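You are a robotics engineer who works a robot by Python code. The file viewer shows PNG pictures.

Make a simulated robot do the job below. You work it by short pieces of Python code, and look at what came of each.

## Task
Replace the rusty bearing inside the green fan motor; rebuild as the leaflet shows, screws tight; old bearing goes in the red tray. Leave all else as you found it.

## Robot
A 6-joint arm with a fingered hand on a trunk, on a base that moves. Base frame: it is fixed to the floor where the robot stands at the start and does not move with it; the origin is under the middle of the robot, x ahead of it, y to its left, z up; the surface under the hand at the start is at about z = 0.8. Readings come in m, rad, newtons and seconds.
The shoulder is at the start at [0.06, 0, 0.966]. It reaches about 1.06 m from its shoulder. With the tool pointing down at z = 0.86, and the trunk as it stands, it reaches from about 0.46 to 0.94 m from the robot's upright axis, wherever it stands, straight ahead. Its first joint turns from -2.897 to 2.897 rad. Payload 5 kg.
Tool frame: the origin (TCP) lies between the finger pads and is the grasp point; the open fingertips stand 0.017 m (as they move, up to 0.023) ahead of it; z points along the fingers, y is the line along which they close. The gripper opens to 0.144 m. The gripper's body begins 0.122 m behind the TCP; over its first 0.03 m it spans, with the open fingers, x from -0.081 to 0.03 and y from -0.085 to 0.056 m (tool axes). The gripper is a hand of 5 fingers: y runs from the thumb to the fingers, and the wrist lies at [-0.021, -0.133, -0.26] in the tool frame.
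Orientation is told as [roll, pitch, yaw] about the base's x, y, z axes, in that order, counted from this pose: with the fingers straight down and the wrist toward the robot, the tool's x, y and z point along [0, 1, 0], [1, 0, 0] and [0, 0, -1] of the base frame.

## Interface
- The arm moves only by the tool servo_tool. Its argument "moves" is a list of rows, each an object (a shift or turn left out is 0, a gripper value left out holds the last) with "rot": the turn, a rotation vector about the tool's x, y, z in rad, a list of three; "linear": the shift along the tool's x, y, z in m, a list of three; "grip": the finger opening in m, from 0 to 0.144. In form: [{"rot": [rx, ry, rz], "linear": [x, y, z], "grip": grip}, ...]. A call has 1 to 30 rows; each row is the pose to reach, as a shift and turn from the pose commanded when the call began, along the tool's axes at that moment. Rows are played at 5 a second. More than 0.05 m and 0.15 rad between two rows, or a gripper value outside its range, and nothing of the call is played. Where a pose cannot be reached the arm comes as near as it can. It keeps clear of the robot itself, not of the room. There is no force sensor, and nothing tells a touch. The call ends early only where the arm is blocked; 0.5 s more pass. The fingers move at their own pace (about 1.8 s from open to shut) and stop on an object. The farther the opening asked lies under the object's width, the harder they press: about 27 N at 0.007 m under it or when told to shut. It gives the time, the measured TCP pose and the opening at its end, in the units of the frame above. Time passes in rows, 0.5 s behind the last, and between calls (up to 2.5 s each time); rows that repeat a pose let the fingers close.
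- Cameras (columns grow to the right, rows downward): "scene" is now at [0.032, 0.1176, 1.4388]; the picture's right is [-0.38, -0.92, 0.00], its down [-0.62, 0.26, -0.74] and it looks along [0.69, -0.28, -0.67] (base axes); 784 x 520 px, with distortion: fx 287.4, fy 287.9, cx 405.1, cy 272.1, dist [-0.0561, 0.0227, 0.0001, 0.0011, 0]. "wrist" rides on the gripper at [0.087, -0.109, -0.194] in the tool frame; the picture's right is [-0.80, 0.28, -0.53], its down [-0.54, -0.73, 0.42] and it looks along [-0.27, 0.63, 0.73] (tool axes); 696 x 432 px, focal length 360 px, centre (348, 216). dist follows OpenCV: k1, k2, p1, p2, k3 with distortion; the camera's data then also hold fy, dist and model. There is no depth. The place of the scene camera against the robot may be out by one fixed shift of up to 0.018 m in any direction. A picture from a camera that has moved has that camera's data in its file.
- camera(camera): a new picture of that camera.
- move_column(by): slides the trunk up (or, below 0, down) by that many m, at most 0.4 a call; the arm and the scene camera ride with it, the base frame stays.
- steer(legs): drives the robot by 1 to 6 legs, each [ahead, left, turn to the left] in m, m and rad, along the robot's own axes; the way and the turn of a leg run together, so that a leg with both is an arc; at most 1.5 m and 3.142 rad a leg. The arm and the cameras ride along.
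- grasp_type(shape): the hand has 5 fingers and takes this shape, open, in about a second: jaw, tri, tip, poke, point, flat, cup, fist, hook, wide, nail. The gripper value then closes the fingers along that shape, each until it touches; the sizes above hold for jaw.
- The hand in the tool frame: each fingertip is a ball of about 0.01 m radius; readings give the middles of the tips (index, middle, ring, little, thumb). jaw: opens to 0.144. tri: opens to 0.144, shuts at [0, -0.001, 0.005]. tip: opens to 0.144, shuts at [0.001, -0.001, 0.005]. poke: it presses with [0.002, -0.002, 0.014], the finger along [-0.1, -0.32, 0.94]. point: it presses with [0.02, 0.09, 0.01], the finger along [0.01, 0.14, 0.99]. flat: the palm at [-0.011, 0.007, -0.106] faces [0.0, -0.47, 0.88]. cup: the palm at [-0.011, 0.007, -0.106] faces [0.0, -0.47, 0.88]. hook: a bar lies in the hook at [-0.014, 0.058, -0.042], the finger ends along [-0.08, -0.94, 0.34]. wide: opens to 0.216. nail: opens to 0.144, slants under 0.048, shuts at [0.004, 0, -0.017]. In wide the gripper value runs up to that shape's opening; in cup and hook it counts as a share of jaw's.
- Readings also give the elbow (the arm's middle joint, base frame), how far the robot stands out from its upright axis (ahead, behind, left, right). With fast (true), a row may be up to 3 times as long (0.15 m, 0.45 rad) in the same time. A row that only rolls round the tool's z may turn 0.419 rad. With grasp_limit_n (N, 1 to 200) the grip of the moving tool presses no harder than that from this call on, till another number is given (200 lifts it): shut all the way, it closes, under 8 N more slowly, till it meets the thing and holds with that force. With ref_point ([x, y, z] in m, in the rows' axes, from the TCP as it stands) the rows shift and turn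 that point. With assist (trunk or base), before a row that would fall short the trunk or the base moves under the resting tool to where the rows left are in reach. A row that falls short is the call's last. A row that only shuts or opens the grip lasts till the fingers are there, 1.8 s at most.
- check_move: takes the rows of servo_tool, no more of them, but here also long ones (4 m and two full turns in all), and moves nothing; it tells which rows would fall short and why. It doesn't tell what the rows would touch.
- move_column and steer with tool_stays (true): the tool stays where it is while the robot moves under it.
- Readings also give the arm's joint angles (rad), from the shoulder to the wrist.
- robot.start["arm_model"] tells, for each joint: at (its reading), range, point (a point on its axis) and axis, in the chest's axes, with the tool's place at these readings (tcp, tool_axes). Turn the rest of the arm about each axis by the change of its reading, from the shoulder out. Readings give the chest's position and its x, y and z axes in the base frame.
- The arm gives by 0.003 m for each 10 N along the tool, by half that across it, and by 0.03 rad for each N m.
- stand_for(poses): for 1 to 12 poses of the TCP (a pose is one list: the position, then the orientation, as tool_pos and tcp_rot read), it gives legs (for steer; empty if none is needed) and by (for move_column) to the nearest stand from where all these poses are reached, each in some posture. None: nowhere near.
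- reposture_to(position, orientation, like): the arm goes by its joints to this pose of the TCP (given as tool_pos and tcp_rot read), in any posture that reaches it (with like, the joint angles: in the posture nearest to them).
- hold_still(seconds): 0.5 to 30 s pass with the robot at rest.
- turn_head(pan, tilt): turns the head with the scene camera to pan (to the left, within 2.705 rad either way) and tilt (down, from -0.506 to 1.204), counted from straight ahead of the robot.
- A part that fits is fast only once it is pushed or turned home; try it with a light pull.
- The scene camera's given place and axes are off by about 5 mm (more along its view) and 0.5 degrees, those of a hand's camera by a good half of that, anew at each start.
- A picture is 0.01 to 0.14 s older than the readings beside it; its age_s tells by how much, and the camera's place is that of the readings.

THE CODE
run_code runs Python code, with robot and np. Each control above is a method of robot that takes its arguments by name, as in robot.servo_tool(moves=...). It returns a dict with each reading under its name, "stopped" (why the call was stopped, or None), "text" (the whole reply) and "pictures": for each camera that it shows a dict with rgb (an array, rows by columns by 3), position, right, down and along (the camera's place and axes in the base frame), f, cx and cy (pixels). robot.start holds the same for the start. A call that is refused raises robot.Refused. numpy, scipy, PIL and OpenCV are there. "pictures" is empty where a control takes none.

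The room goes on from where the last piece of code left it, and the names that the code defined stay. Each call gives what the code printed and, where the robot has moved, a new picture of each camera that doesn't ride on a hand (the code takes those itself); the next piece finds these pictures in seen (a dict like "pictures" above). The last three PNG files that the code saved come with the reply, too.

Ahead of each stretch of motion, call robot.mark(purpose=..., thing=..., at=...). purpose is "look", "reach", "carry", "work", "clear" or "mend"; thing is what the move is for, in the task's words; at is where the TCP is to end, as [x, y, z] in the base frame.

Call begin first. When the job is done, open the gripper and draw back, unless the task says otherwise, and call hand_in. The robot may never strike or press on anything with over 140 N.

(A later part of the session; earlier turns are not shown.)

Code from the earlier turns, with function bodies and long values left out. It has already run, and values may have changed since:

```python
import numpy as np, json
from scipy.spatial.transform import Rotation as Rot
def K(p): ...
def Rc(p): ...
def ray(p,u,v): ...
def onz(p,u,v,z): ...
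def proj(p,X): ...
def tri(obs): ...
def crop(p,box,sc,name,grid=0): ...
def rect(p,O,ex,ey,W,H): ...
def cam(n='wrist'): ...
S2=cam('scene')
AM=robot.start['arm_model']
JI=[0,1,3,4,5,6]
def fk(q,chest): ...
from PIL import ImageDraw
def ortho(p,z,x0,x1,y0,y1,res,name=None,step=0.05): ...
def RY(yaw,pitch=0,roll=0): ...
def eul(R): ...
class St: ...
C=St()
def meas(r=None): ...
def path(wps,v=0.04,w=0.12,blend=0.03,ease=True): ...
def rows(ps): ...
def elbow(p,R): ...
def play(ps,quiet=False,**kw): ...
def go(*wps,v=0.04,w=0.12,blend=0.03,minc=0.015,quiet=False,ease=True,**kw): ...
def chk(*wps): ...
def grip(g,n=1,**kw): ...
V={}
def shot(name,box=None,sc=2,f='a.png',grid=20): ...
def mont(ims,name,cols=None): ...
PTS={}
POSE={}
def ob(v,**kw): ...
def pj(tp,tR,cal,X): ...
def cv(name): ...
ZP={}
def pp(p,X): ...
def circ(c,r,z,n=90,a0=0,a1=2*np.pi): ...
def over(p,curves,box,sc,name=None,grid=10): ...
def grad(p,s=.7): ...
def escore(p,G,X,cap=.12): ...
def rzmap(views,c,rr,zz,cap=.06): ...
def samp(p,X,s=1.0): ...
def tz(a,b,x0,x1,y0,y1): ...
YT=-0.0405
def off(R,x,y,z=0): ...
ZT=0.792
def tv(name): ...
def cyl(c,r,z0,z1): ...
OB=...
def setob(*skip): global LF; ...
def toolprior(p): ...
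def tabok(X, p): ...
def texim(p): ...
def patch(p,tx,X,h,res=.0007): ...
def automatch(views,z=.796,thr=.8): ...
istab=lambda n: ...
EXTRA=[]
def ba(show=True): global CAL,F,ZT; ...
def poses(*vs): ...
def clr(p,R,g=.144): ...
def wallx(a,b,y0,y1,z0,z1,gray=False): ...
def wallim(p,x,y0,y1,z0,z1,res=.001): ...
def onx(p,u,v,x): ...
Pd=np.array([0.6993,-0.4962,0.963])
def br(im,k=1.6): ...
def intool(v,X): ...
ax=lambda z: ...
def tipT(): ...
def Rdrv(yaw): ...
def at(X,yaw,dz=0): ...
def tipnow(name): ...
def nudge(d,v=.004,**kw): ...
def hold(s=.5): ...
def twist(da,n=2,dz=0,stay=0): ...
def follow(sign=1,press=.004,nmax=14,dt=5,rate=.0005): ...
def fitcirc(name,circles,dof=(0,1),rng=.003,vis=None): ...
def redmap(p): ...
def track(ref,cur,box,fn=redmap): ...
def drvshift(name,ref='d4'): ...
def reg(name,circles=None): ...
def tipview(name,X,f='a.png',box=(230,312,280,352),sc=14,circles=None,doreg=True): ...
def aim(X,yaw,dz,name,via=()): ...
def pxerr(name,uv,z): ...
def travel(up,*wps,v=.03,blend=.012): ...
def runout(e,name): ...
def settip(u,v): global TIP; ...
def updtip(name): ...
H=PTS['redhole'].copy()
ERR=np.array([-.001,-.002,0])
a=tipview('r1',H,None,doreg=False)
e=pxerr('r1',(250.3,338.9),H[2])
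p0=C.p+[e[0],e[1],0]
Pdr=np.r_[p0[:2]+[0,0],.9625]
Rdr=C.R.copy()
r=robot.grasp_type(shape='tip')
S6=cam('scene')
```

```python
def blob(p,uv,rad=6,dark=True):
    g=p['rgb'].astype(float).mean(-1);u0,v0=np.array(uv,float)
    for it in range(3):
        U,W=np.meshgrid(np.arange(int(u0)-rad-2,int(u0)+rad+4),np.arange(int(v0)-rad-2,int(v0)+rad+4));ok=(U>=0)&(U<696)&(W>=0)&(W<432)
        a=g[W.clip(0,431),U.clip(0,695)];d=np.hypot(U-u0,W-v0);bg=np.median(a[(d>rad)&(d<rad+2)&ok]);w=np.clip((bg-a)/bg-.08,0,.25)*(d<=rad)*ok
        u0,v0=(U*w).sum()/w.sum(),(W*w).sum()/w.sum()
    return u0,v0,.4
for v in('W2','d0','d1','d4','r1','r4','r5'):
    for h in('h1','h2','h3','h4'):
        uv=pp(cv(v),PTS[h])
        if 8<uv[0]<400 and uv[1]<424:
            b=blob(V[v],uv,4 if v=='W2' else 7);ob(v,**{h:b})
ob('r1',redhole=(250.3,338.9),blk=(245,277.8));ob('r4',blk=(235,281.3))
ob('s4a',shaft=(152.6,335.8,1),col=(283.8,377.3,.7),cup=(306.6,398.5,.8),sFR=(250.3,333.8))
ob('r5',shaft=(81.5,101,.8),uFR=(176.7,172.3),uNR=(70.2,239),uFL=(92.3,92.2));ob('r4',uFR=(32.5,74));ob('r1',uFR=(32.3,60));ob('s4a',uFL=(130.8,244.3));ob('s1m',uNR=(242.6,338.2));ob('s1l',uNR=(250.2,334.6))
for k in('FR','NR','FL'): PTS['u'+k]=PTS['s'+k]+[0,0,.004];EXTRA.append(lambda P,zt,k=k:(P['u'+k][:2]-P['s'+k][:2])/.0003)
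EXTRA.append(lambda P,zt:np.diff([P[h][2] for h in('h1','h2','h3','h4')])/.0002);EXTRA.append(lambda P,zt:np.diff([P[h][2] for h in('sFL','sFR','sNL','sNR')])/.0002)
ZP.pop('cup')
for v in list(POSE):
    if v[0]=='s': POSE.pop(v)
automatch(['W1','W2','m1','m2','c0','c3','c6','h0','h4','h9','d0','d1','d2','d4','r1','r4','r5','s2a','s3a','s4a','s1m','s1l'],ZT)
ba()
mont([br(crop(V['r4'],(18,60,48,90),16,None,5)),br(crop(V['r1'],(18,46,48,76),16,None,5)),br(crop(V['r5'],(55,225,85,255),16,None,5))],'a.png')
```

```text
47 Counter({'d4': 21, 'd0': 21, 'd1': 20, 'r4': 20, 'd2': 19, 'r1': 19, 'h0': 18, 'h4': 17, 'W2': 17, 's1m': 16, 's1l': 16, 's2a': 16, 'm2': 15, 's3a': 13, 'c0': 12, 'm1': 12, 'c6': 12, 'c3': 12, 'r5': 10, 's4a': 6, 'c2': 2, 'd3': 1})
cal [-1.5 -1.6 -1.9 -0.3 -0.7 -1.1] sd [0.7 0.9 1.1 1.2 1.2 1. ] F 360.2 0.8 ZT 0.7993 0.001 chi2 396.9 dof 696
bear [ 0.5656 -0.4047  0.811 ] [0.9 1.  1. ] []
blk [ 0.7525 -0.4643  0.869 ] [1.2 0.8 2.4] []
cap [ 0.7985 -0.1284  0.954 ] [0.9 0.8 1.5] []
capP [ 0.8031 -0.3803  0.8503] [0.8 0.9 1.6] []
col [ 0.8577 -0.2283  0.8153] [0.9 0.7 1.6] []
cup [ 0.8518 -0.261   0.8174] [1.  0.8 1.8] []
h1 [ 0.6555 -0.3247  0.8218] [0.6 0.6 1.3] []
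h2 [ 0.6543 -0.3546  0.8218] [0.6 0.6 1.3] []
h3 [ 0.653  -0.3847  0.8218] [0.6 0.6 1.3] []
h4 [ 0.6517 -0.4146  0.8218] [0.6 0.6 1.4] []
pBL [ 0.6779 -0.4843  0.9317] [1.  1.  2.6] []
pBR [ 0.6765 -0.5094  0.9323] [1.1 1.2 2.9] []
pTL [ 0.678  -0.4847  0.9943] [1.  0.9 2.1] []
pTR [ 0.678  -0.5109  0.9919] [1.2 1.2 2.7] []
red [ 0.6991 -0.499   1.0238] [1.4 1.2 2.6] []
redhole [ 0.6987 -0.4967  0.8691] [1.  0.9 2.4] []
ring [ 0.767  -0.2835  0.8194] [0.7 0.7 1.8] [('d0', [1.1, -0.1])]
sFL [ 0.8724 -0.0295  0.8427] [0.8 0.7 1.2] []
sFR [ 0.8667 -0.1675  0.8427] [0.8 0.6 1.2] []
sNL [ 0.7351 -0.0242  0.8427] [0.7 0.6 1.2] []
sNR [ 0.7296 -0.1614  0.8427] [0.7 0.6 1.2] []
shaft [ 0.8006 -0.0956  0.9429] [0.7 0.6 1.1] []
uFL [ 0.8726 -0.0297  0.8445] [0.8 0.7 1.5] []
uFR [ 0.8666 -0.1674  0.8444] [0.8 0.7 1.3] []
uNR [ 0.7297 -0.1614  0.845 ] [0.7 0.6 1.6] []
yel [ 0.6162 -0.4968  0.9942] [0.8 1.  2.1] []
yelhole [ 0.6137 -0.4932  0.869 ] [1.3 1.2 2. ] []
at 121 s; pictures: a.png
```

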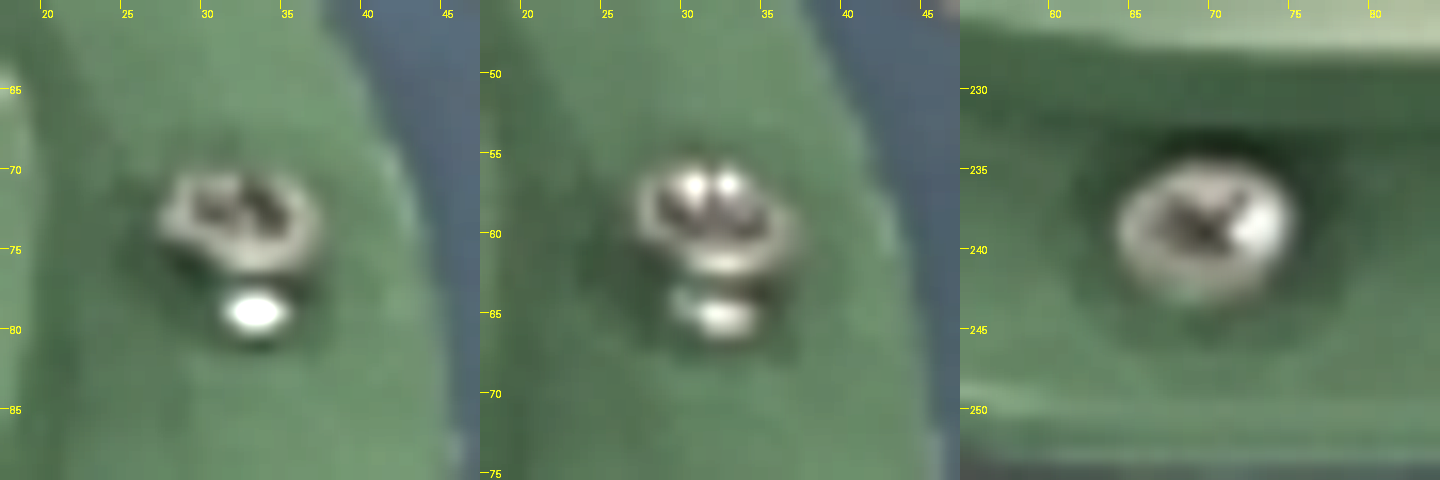

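```python
AX=np.mean([PTS[k] for k in('sFL','sFR','sNL','sNR')],0)[:2];MC=[(AX,.1076,.837),(AX,.0862,.8486)]
def RL(yaw,lean=0): return RY(yaw)@Rot.from_rotvec([0,-lean,0]).as_matrix()
PP=np.array([0.001,-0.0005,0.0045])
def pin(X,yaw,lean=0,dz=0,g=None): R=RL(yaw,lean);return (np.array(X,float)+[0,0,dz]-R@PP,R,g)
def hand(g):
    g=max(g,.008);s=[]
    for x in(-.06,-.035,-.01,.012):
        for t in np.linspace(0,1,5): s.append(([x*(.7+.3*t)-.006*(1-t),-.065+t*.103,-.165+t*.055],.021))
    for x in(-.062,-.04,-.016):
        s+=[([x,.04,-.085],.013),([x,.03,-.06],.013),([x,0,-.065],.012)]
    tipy=g/2+.01
    s+=[([.012,.048,-.1],.014),([.008,.04+g*.25,-.06],.014),([.004,.022+g*.4,-.025],.013),([.001,tipy,.004],.01)]
    s+=[([0.003,-.05,-.125],.027),([0.003,-.05,-.095],.024),([0,-.038-g*.25,-.065],.018),([0,-.025-g*.42,-.025],.016),([0,-tipy,.004],.0105)]
    s+=[([-.021,-.091,-.204],.04),([-.021,-.112,-.232],.043),([-.021,-.133,-.26],.052),([.092,-.118,-.204],.024),([.055,-.11,-.21],.016),([.025,-.105,-.21],.016)]
    return np.array([a for a,b in s]),np.array([b for a,b in s])
from scipy.spatial import cKDTree
OB['leaf']=np.array([[(0.455+t*0.14+dx)-0.019*u,0.158-0.426*u,0.795+t*0.275] for t in np.linspace(0,1,40) for u in np.linspace(0,1,55) for dx in(0,.006)])
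OB['red']=np.array([[.699+a,-.498+b,z] for a in(-.02,-.007,.007,.02) for b in(-.019,-.006,.006,.019) for z in np.arange(.905,1.026,.008)])
OB['yel']=cyl((.615,-.496),.015,.885,.99);OB['shaft']=cyl(AX,.007,.88,.955)
OB['block']=np.array([[x,y-.04*(x-.75),z] for x in np.arange(.565,.756,.008) for y in(-.464,-.48,-.495,-.53) for z in(.81,.83,.85,.869)])
OB['cap']=cyl(PTS['capP'],.014,.81,.85)
def setob(*skip):
    global KD;KD={k:cKDTree(v) for k,v in OB.items() if k not in skip}
def clrs(p,R,g=.144):
    wv,el,D=elbow(p,R);Q,rad=hand(g);Q=np.vstack([p+Q@R.T,[el+(wv-el)*t for t in np.linspace(0,.9,10)]]);rad=np.r_[rad,np.linspace(.07,.05,10)]
    return {k:(t.query(Q)[0]-rad).min() for k,t in KD.items()}
def clr(p,R,g=.144): return min(clrs(p,R,g).values())
setob()
LO=np.array(AM['range'])[JI,0];HI=np.array(AM['range'])[JI,1]
def ik(p,R,q0):
    q=np.array(q0,float);ch=np.array([.1225,-.1997,1.1715])
    for it in range(30):
        a,b,_=fk(q,ch);e=np.r_[p-a,Rot.from_matrix(R@b.T).as_rotvec()*.3]
        if np.linalg.norm(e)<1e-4: break
        J=np.zeros((6,6))
        for k,i in enumerate(JI):
            qq=q.copy();qq[i]+=1e-5;a2,b2,_=fk(qq,ch);J[:,k]=np.r_[a2-a,Rot.from_matrix(b2@b.T).as_rotvec()*.3]/1e-5
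        d=np.linalg.solve(J.T@J+1e-6*np.eye(6),J.T@e);q[JI]+=d*min(1,.3/np.abs(d).max())
    return q
def show(name,p,R,g=.025):
    c=clrs(p,R,g);print(name,{k:round(v*1000) for k,v in c.items() if v<.04},'wrist',elbow(p,R)[0].round(2),'D',round(elbow(p,R)[2],2))
ZP_=.847
for k,yaw,lean in [('sFR',.745,.3),('sFR',.745,.2),('sNR',-.826,.3),('sNR',-.826,.2),('sFL',-.826,.2),('sFL',-.826,.1),('sNL',-2.4,0),('sNL',-2.4,.2),('sNL',-2.4,.3),('sNL',.745,-.15),('sNL',.9,-.1)]:
    show('%s %.2f %.2f'%(k,yaw,lean),*pin(np.r_[PTS[k][:2],ZP_],yaw,lean)[:2])
for h in('h1','h2','h3','h4'):
    for lean in(.2,.3):
        print(h,lean,[(round(y,1),round(clr(*pin(np.r_[PTS[h][:2],.832],y,lean)[:2],.025)*1000)) for y in np.arange(-2.8,1.3,.2)])
```

```text
sFR 0.74 0.30 {'shaft': 28} wrist [ 0.73 -0.22  1.11] D 0.55
sFR 0.74 0.20 {'wall': 32} wrist [ 0.75 -0.23  1.11] D 0.57
sNR -0.83 0.30 {'shaft': 28} wrist [ 0.68 -0.03  1.11] D 0.53
sNR -0.83 0.20 {'leaf': 29} wrist [ 0.66 -0.04  1.11] D 0.51
sFL -0.83 0.20 {'wall': 34, 'shaft': 31} wrist [0.81 0.09 1.11] D 0.69
sFL -0.83 0.10 {'shaft': 23} wrist [0.79 0.07 1.11] D 0.66
sNL -2.40 0.00 {} wrist [0.82 0.08 1.11] D 0.7
sNL -2.40 0.20 {} wrist [0.85 0.04 1.11] D 0.72
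sNL -2.40 0.30 {'wall': 31, 'shaft': 28} wrist [0.87 0.02 1.11] D 0.73
sNL 0.74 -0.15 {'leaf': -6, 'shaft': 2} wrist [ 0.68 -0.16  1.11] D 0.5
sNL 0.90 -0.10 {'leaf': -6, 'shaft': 12} wrist [ 0.69 -0.16  1.11] D 0.51
h1 0.2 [(-2.8, 60), (-2.6, 63), (-2.4, 68), (-2.2, 74), (-2.0, 74), (-1.8, 65), (-1.6, 49), (-1.4, 30), (-1.2, 5), (-1.0, -16), (-0.8, -30), (-0.6, -39), (-0.4, -31), (-0.2, -21), (0.0, -10), (0.2, 6), (0.4, 21), (0.6, 36), (0.8, 56), (1.0, 69), (1.2, 57)]
h1 0.3 [(-2.8, 68), (-2.6, 72), (-2.4, 67), (-2.2, 66), (-2.0, 72), (-1.8, 74), (-1.6, 63), (-1.4, 45), (-1.2, 25), (-1.0, -1), (-0.8, -24), (-0.6, -34), (-0.4, -40), (-0.2, -32), (0.0, -24), (0.2, -5), (0.4, 15), (0.6, 34), (0.8, 50), (1.0, 59), (1.2, 65)]
h2 0.2 [(-2.8, 60), (-2.6, 54), (-2.4, 50), (-2.2, 47), (-2.0, 46), (-1.8, 47), (-1.6, 49), (-1.4, 30), (-1.2, 5), (-1.0, -16), (-0.8, -30), (-0.6, -40), (-0.4, -20), (-0.2, -18), (0.0, -10), (0.2, 9), (0.4, 26), (0.6, 50), (0.8, 53), (1.0, 46), (1.2, 35)]
h2 0.3 [(-2.8, 53), (-2.6, 49), (-2.4, 45), (-2.2, 43), (-2.0, 43), (-1.8, 45), (-1.6, 49), (-1.4, 45), (-1.2, 26), (-1.0, -1), (-0.8, -24), (-0.6, -34), (-0.4, -40), (-0.2, -20), (0.0, -16), (0.2, 7), (0.4, 25), (0.6, 45), (0.8, 65), (1.0, 57), (1.2, 43)]
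h3 0.2 [(-2.8, 33), (-2.6, 28), (-2.4, 24), (-2.2, 22), (-2.0, 21), (-1.8, 22), (-1.6, 24), (-1.4, 28), (-1.2, 5), (-1.0, -16), (-0.8, -26), (-0.6, -18), (-0.4, 3), (-0.2, -17), (0.0, -11), (0.2, 12), (0.4, 39), (0.6, 33), (0.8, 26), (1.0, 22), (1.2, 20)]
h3 0.3 [(-2.8, 23), (-2.6, 22), (-2.4, 19), (-2.2, 18), (-2.0, 18), (-1.8, 19), (-1.6, 23), (-1.4, 28), (-1.2, 26), (-1.0, -1), (-0.8, -23), (-0.6, -31), (-0.4, -19), (-0.2, -9), (0.0, -16), (0.2, 7), (0.4, 32), (0.6, 45), (0.8, 37), (1.0, 29), (1.2, 25)]
h4 0.2 [(-2.8, 3), (-2.6, 3), (-2.4, 6), (-2.2, 3), (-2.0, -1), (-1.8, -1), (-1.6, 2), (-1.4, 3), (-1.2, 0), (-1.0, -12), (-0.8, -13), (-0.6, 0), (-0.4, -4), (-0.2, -17), (0.0, -3), (0.2, 10), (0.4, 10), (0.6, 9), (0.8, 4), (1.0, 3), (1.2, 0)]
h4 0.3 [(-2.8, -5), (-2.6, -1), (-2.4, 2), (-2.2, -5), (-2.0, -10), (-1.8, -6), (-1.6, 1), (-1.4, 6), (-1.2, 9), (-1.0, -1), (-0.8, -22), (-0.6, -20), (-0.4, 1), (-0.2, -9), (0.0, -16), (0.2, 16), (0.4, 19), (0.6, 16), (0.8, 10), (1.0, 5), (1.2, 1)]
at 121 s; pictures: none, as the robot has not moved
```

```python
def go(*wps,v=0.04,w=0.12,blend=0.03,minc=0.012,quiet=False,ease=True,**kw):
    ps=path(wps,v,w,blend,ease)
    cs=[clrs(p,R,g if g>0 else C.last['gripper_width']) for p,R,g in ps];c={k:min(x[k] for x in cs) for k in cs[0]}
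    if min(c.values())<minc: raise RuntimeError('clearance %s'%{k:round(v,3) for k,v in c.items()})
    return play(ps,quiet,**kw)
X=np.r_[PTS['sFR'][:2],ZP_];yw,ln=.745,.25
robot.mark(purpose='reach',thing='far right screw',at=pin(X,yw,ln)[0].tolist())
wp=[pin([.83,-.22,.98],.6,ln,g=.024),pin(X,yw,ln,.06),pin(X,yw,ln,.018)]
chk(*wp,pin(X,yw,ln))
r=go(*wp,blend=.02);print(r['fingertips'],r['joint angles'])
def pview(name,pts,f='a.png',box=(290,255,370,325),sc=12):
    shot(name,f=None);p=cv(name);ft=np.array(C.last['fingertips'])[[0,4]]
    print(name,'pinch',p['tp']+p['tR']@PP,'tips',ft.tolist(),[pp(p,np.array(x)).round(1).tolist() for x in pts if np.ndim(x)==1])
    im=br(over(p,list(pts)+[p['tp']+p['tR']@PP],box,sc,None,10),1.7);ImageDraw.Draw(im).text((40,20),name)
    if f: im.save(f)
    return im
pview('p1a',[np.r_[X[:2],.8455]]);crop(V['p1a'],(0,0,696,432),2,'b.png');
```

```text
clear 0.034 every row is in reach
fingertips at the last pose, as now bent (base frame): [[0.927, -0.113, 0.849], [0.86, -0.169, 0.92], [0.869, -0.185, 0.938], [0.878, -0.196, 0.951], [0.806, -0.224, 0.85]]
t 124.0 pos [ 0.8669 -0.1675  0.8711] rot [-0.251, 0.004, 0.742] w 0.0222 err mm [-0.1 -0.5  1.5] mrad [-3.4  2.3 -3. ] 
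[[0.0009, 0.0211, 0.0057], [-0.0113, -0.005, -0.0672], [-0.0347, -0.0106, -0.0795], [-0.0519, -0.0107, -0.0888], [-0.0003, -0.0238, 0.0052]] [0.042, 0.707, 0.0, 1.728, 1.23, 0.342, -2.168]
p1a pinch [ 0.8658 -0.1678  0.8664] tips [[0.0009, 0.0211, 0.0057], [-0.0003, -0.0238, 0.0052]] [[314.7, 294.2]]
at 124 s; pictures: scene, a.png, b.png
```

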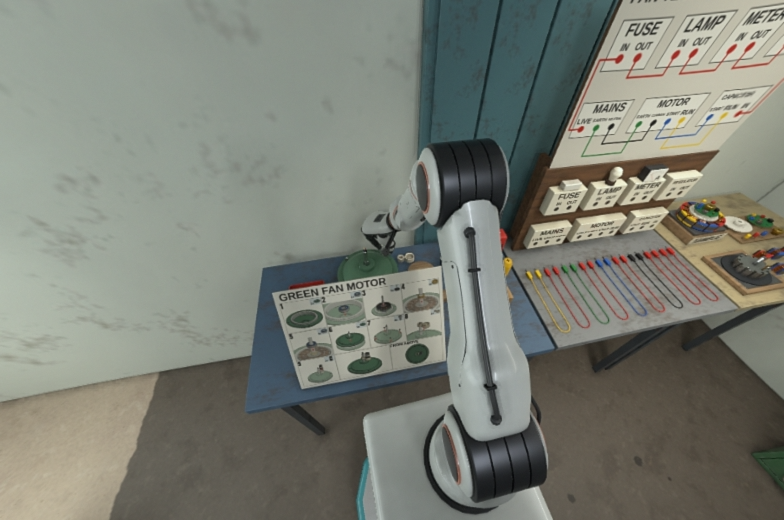

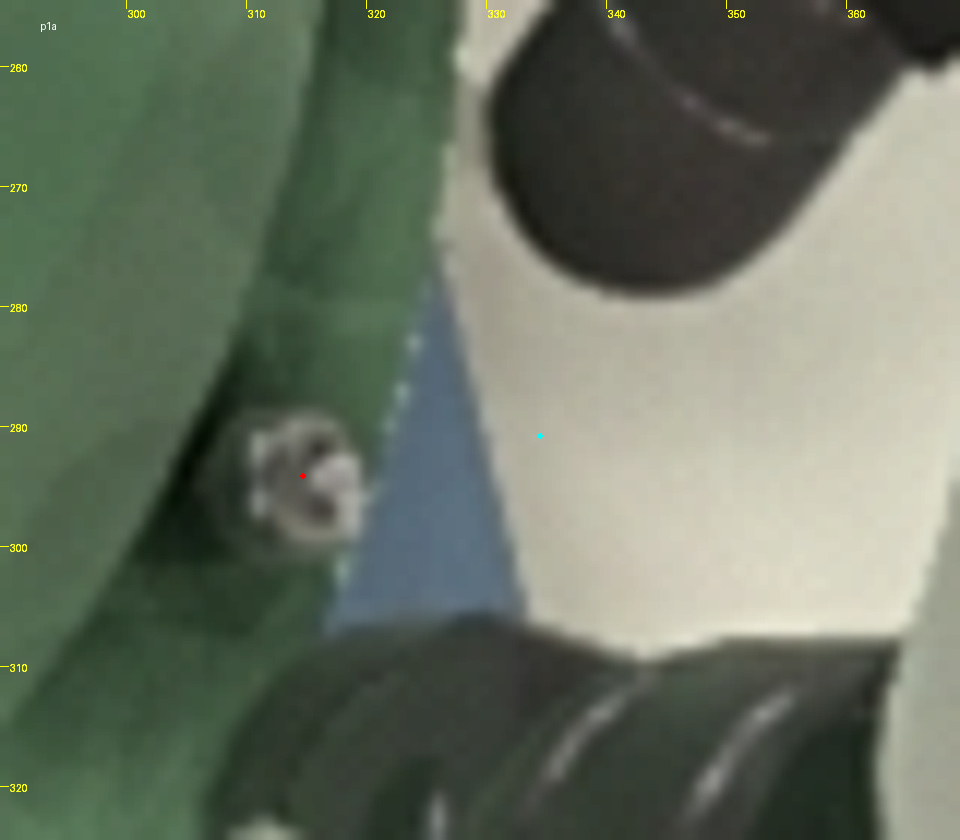

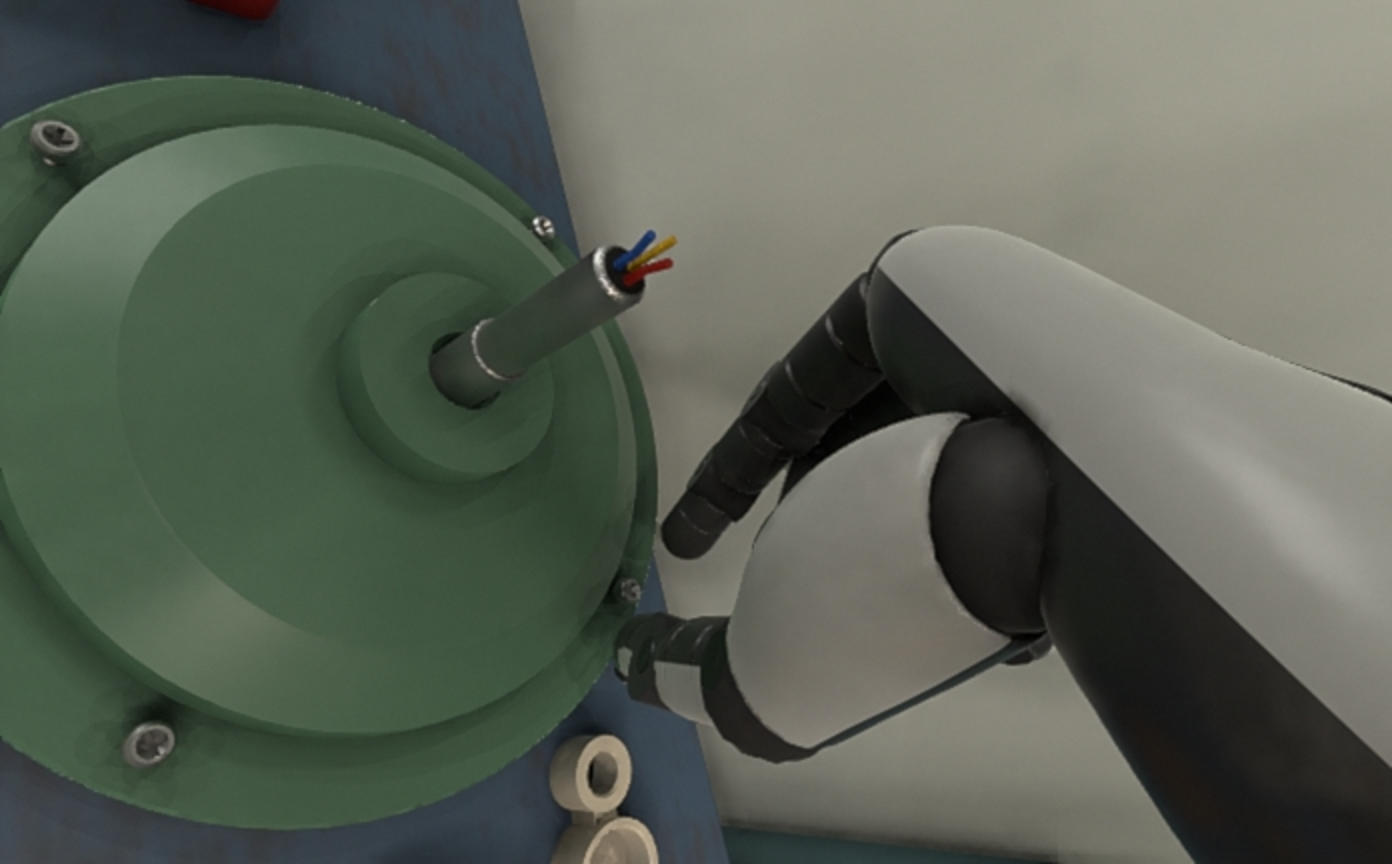

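```python
print(pp(tv('p1a'),np.array([0.0012,0.0215,0.005])))
PP=np.array([0.0005,-0.0012,0.005])
def pinnow(name): p=cv(name);return p['tp']+p['tR']@PP
Xo=onz(cv('p1a'),315.0,294.3,.8455);print(Xo)
e=np.r_[Xo[:2],ZP_]-pinnow('p1a');print(e)
go((C.p+[e[0],e[1],e[2]+.01],C.R),(C.p+e,C.R),v=.005,blend=0,ease=False)
pview('p1b',[np.r_[Xo[:2],.8455]]);
```

```text
[343.5941 263.9918]
[ 0.8669 -0.1676  0.8455]
[ 0.0012  0.001  -0.019 ]
t 125.3 pos [ 0.8681 -0.1662  0.8576] rot [-0.256, 0.005, 0.739] w 0.0262 err mm [-0.1 -0.2  7. ] mrad [-7.8 -0.4 -6. ] 
p1b pinch [ 0.867  -0.1678  0.8526] tips [[0.0009, 0.0211, 0.0057], [-0.0008, -0.0238, 0.0036]] [[327.1, 293.5]]
at 125 s; pictures: scene, a.png
```

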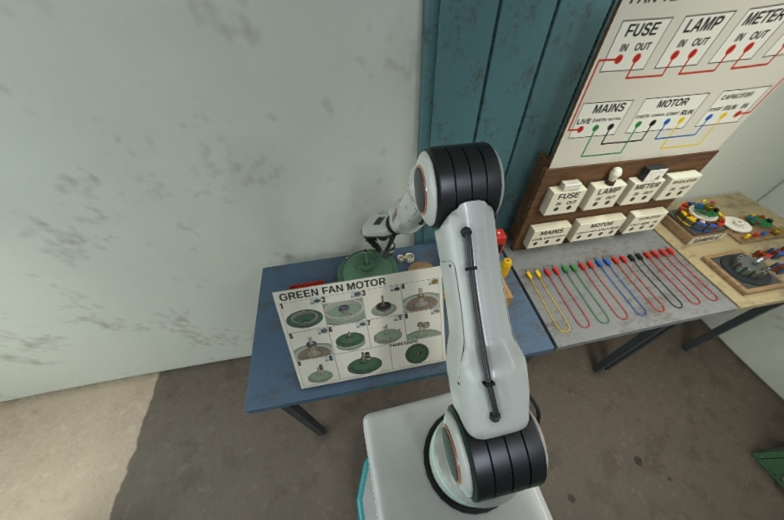

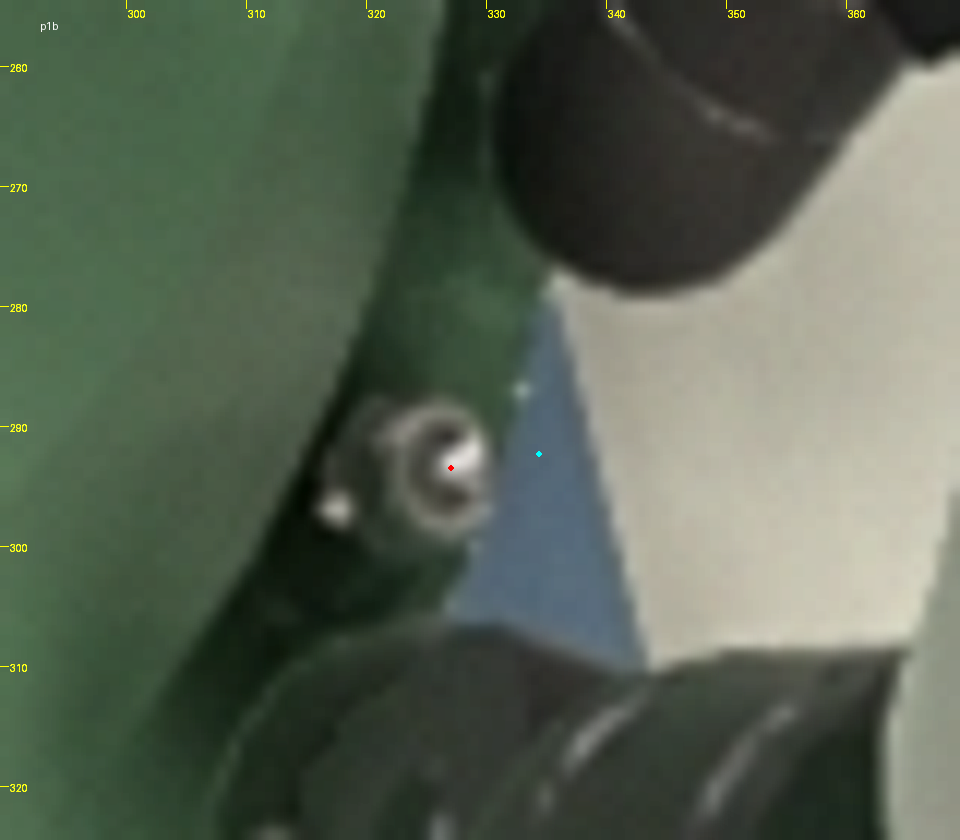

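```python
print(C.last['text']);V['p1b']['contact']=True
S7=cam('scene')
nudge([0,0,.005])
pview('p1c',[np.r_[Xo[:2],.8455]],None)
p=cv('p1b');ft=p['tp']+np.array(C.last['fingertips'])[[0,4]]@p['tR'].T;print(ft,np.linalg.norm(ft[:,:2]-AX,axis=1))
mont([br(crop(V[v],(280,240,400,370),7,None,10),2.2) for v in('p1b','p1c')],'a.png')
br(crop(S7,(355,215,420,280),16,None,5),1.3).save('b.png')
```

```text
t: 125.3
tool_pos: [0.8681, -0.1662, 0.8576]
tcp_rot: [-0.256, 0.005, 0.739]
gripper_width: 0.0262
shape: tip
fingertips: [[0.0009, 0.0211, 0.0057], [-0.0113, -0.005, -0.0672], [-0.0347, -0.0106, -0.0795], [-0.0519, -0.0107, -0.0888], [-0.0008, -0.0238, 0.0036]]
joint angles: [0.038, 0.738, 0.0, 1.714, 1.292, 0.332, -2.224]
elbow: [0.4516, -0.2111, 1.4081]
joints allow a turn about the tool's z of: [0.0, -1.571]
trunk travel left (down, up): [-0.582, 0.008]
robot x, y, heading: [0.1212, -0.199, -0.003]
stands out: [0.809, 0.319, 0.319, 0.319]
chest position: [0.1236, -0.2002, 1.1733]
chest axes: [[1.0, -0.0016, -0.0007], [0.0016, 1.0, -0.0004], [0.0007, 0.0004, 1.0]]
head pan, tilt: [-0.248, 0.901]
t 126.2 pos [ 0.8679 -0.1664  0.8573] rot [-0.254, 0.004, 0.742] w 0.0211 err mm [-0.3 -0.4  1.7] mrad [-5.7  0.2 -3. ] 
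p1c pinch [ 0.8667 -0.1679  0.8521] tips [[0.0007, 0.0174, 0.004], [0.0002, -0.0198, 0.0034]] [[327.8, 293.2]]
[[ 0.8804 -0.1549  0.8534]
 [ 0.8532 -0.1802  0.8543]] [0.0991 0.0994]
at 126 s; pictures: scene, a.png, b.png
```

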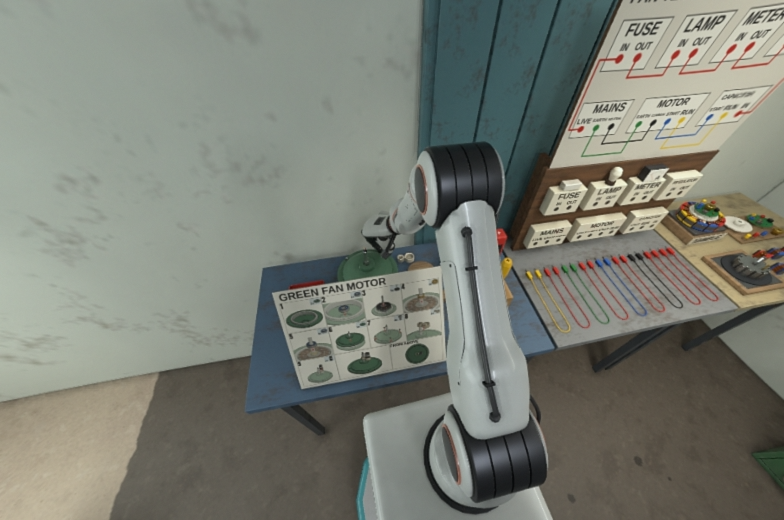

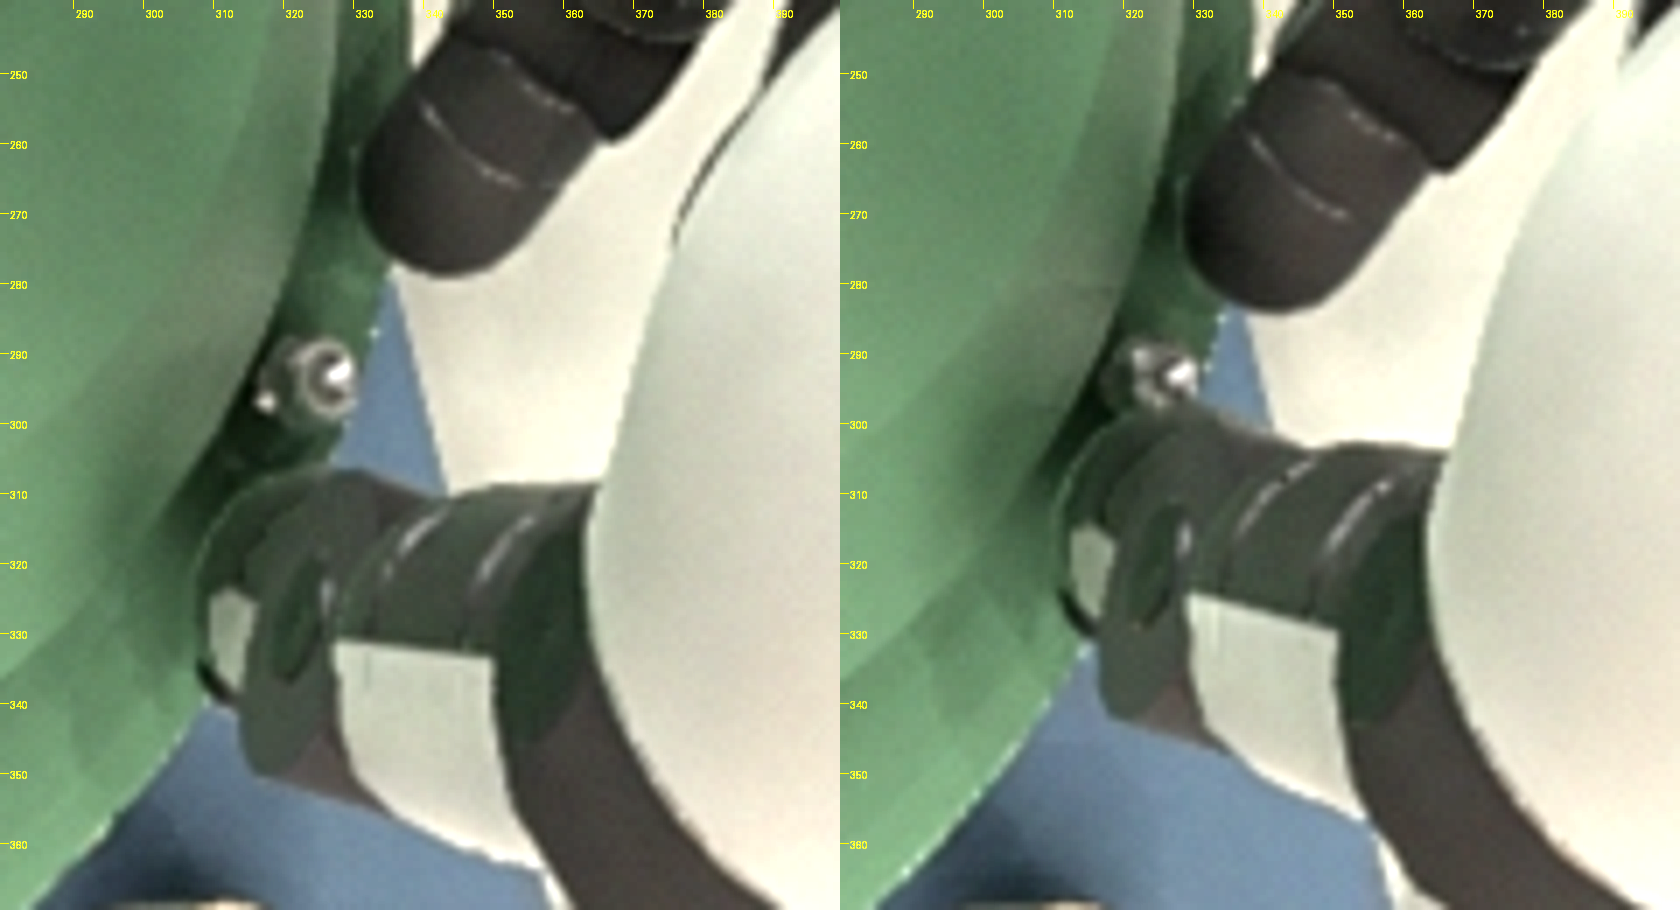

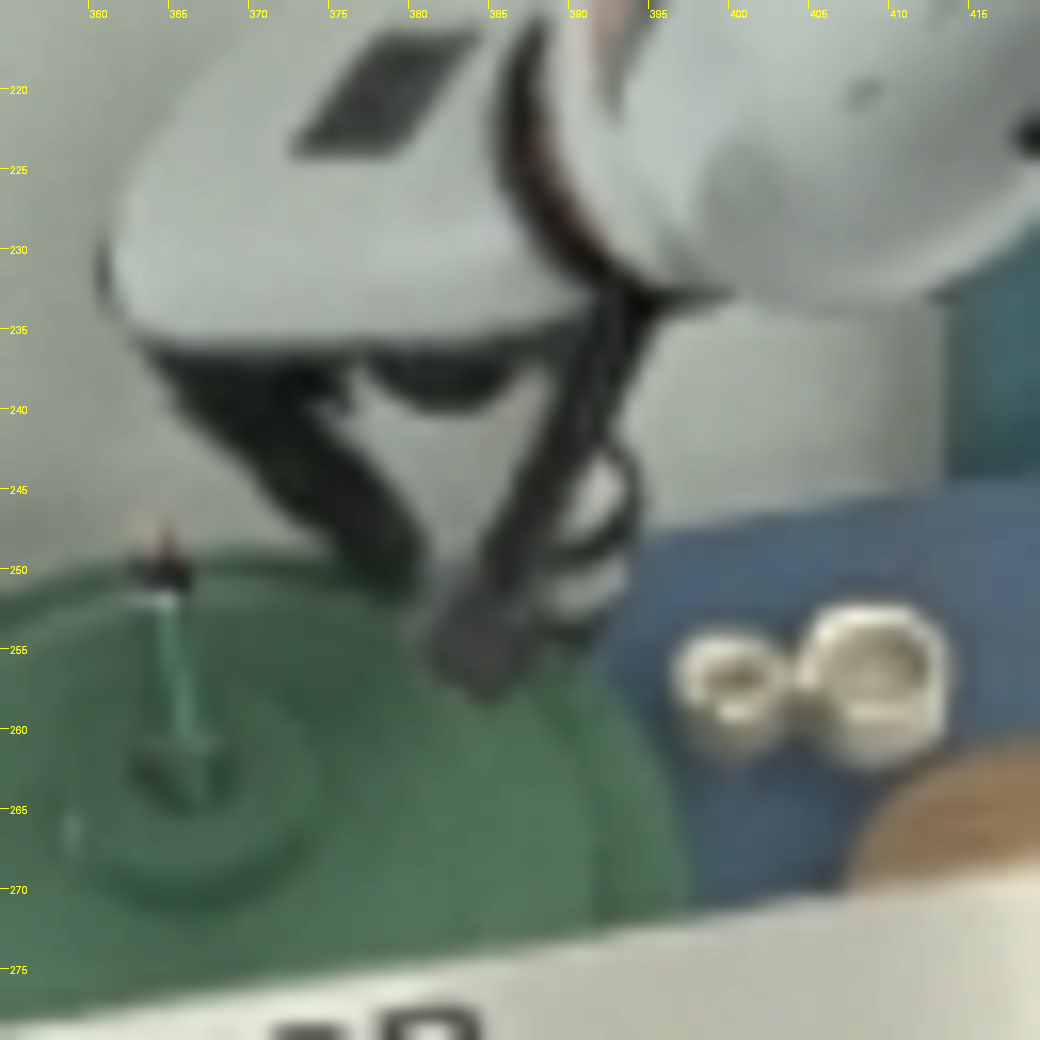

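```python
robot.mark(purpose='mend',thing='far right screw',at=(C.p+[.002,-.002,-.004]).tolist())
rad=np.r_[(PTS['sFR'][:2]-AX)/np.linalg.norm(PTS['sFR'][:2]-AX),0]
p0=C.p.copy()
r=play([(p0+rad*.003+[0,0,.0005],C.R,C.g),(p0+rad*.003-[0,0,.002],C.R,C.g),(p0+rad*.003-[0,0,.0045],C.R,C.g)]);print(r['fingertips'])
pview('p1d',[np.r_[Xo[:2],.8455]]);
for v in('p1a','p1b','p1c','p1d'):
    D=fitcirc(v,MC+[(AX,.0268,.880),(AX,.068,.8602)],dof=(0,1,2));p=cv(v);x=pinnow(v)+D;print(v,D.round(4),x,np.linalg.norm(x[:2]-AX))
```

```text
t 127.1 pos [ 0.871  -0.1682  0.8588] rot [-0.254, -0.005, 0.741] w 0.0249 err mm [0.8 0.  7.7] mrad [ 0.4 -6.4 -4. ] 
[[-0.0006, 0.0231, 0.0067], [-0.0129, -0.0062, -0.0665], [-0.0347, -0.0102, -0.0787], [-0.0516, -0.0124, -0.0883], [0.0003, -0.0242, 0.0038]]
p1d pinch [ 0.8709 -0.1691  0.8535] tips [[-0.0006, 0.0231, 0.0067], [0.0003, -0.0242, 0.0038]] [[321.5, 293.5]]
p1a [ 0.0001  0.0004 -0.0012] [ 0.8658 -0.1683  0.8648] 0.09737715852937368
p1b [ 0.0006  0.     -0.0004] [ 0.8676 -0.1677  0.8522] 0.09812875853407209
p1c [ 0.0011  0.0001 -0.0007] [ 0.8677 -0.1678  0.8514] 0.09829397916642538
p1d [-0.0003  0.0005 -0.0012] [ 0.8706 -0.1686  0.8524] 0.10084753389278928
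at 127 s; pictures: scene, a.png
```

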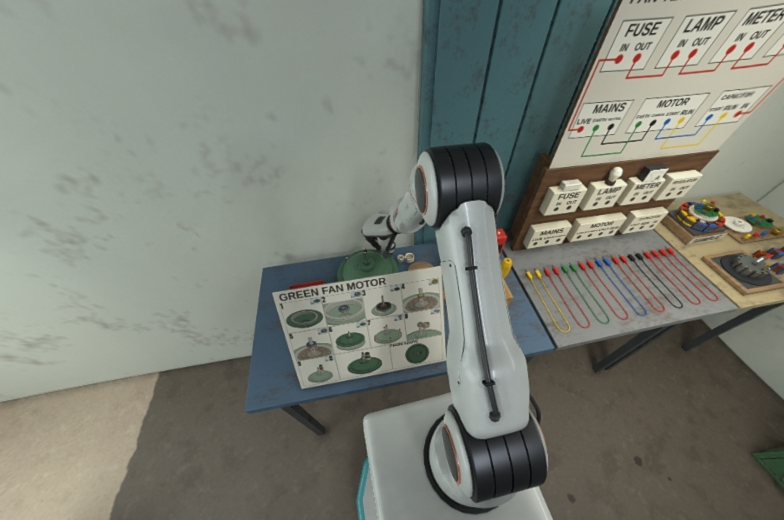

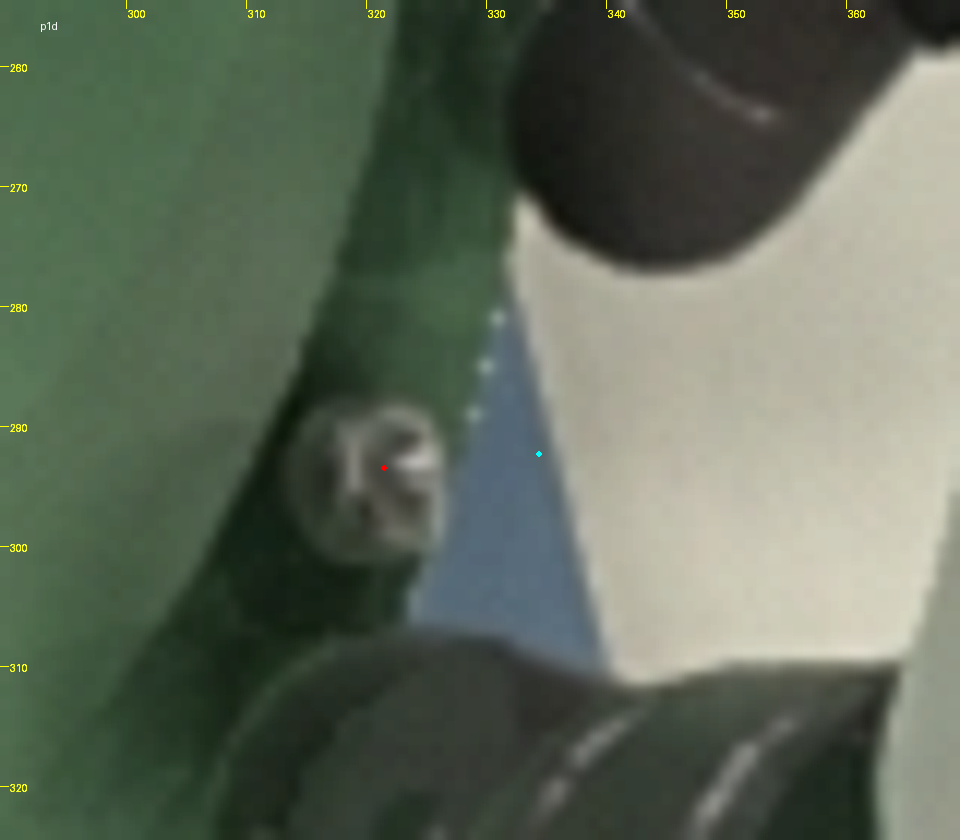

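```python
robot.mark(purpose='clear',thing='far right screw',at=[0.825,-0.15,0.99])
go((C.p+[0,0,.03],C.R),([0.83,-0.17,0.975],RL(.3,.08)),([0.815,-0.13,1.0],RL(.15,0)),v=.03)
r=robot.grasp_type(shape='tri');C.last=r;C.g=.144
shot('k0',f='b.png')
p=cv('W2')
for n,uv,z in[('blk FL',(262,343),.869),('blk FR',(304,366.5),.869),('blk FLb',(246.5,350),.7993),('blk FRb',(286,371.5),.7993),('edge',(0,398),.7993),('edge',(66,427),.7993)]: print(n,onz(p,*uv,z))
for uv in[(530,354),(555,347),(480,364)]: print(onz(S2,*uv,.7993))
for h in('h3','bear','yelhole'): print(h,PTS[h],onz(S2,*{'h3':(458.3,290.7),'bear':(473,312.7),'yelhole':(496,285)}[h],PTS[h][2]))
ortho(S2,.7993,.33,.7,-.7,-.25,.0005,'a.png');
```

```text
t 129.0 pos [ 0.8157 -0.1302  1.0015] rot [0.001, -0.001, 0.15] w 0.0234 err mm [ 0.7 -0.2  1.5] mrad [ 1.1 -0.8  0. ] 
blk FL [ 0.5617 -0.4562  0.869 ]
blk FR [ 0.5597 -0.5254  0.869 ]
blk FLb [ 0.5633 -0.4576  0.7993]
blk FRb [ 0.5614 -0.5286  0.7993]
edge [ 0.4093 -0.2382  0.7993]
edge [ 0.4064 -0.3101  0.7993]
[ 0.3866 -0.5189  0.7993]
[ 0.3869 -0.6061  0.7993]
[ 0.3968 -0.3585  0.7993]
h3 [ 0.653  -0.3847  0.8218] [ 0.6473 -0.381   0.8218]
bear [ 0.5656 -0.4047  0.811 ] [ 0.5595 -0.4009  0.811 ]
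yelhole [ 0.6137 -0.4932  0.869 ] [ 0.6087 -0.4911  0.869 ]
at 130 s; pictures: scene, b.png, a.png
```

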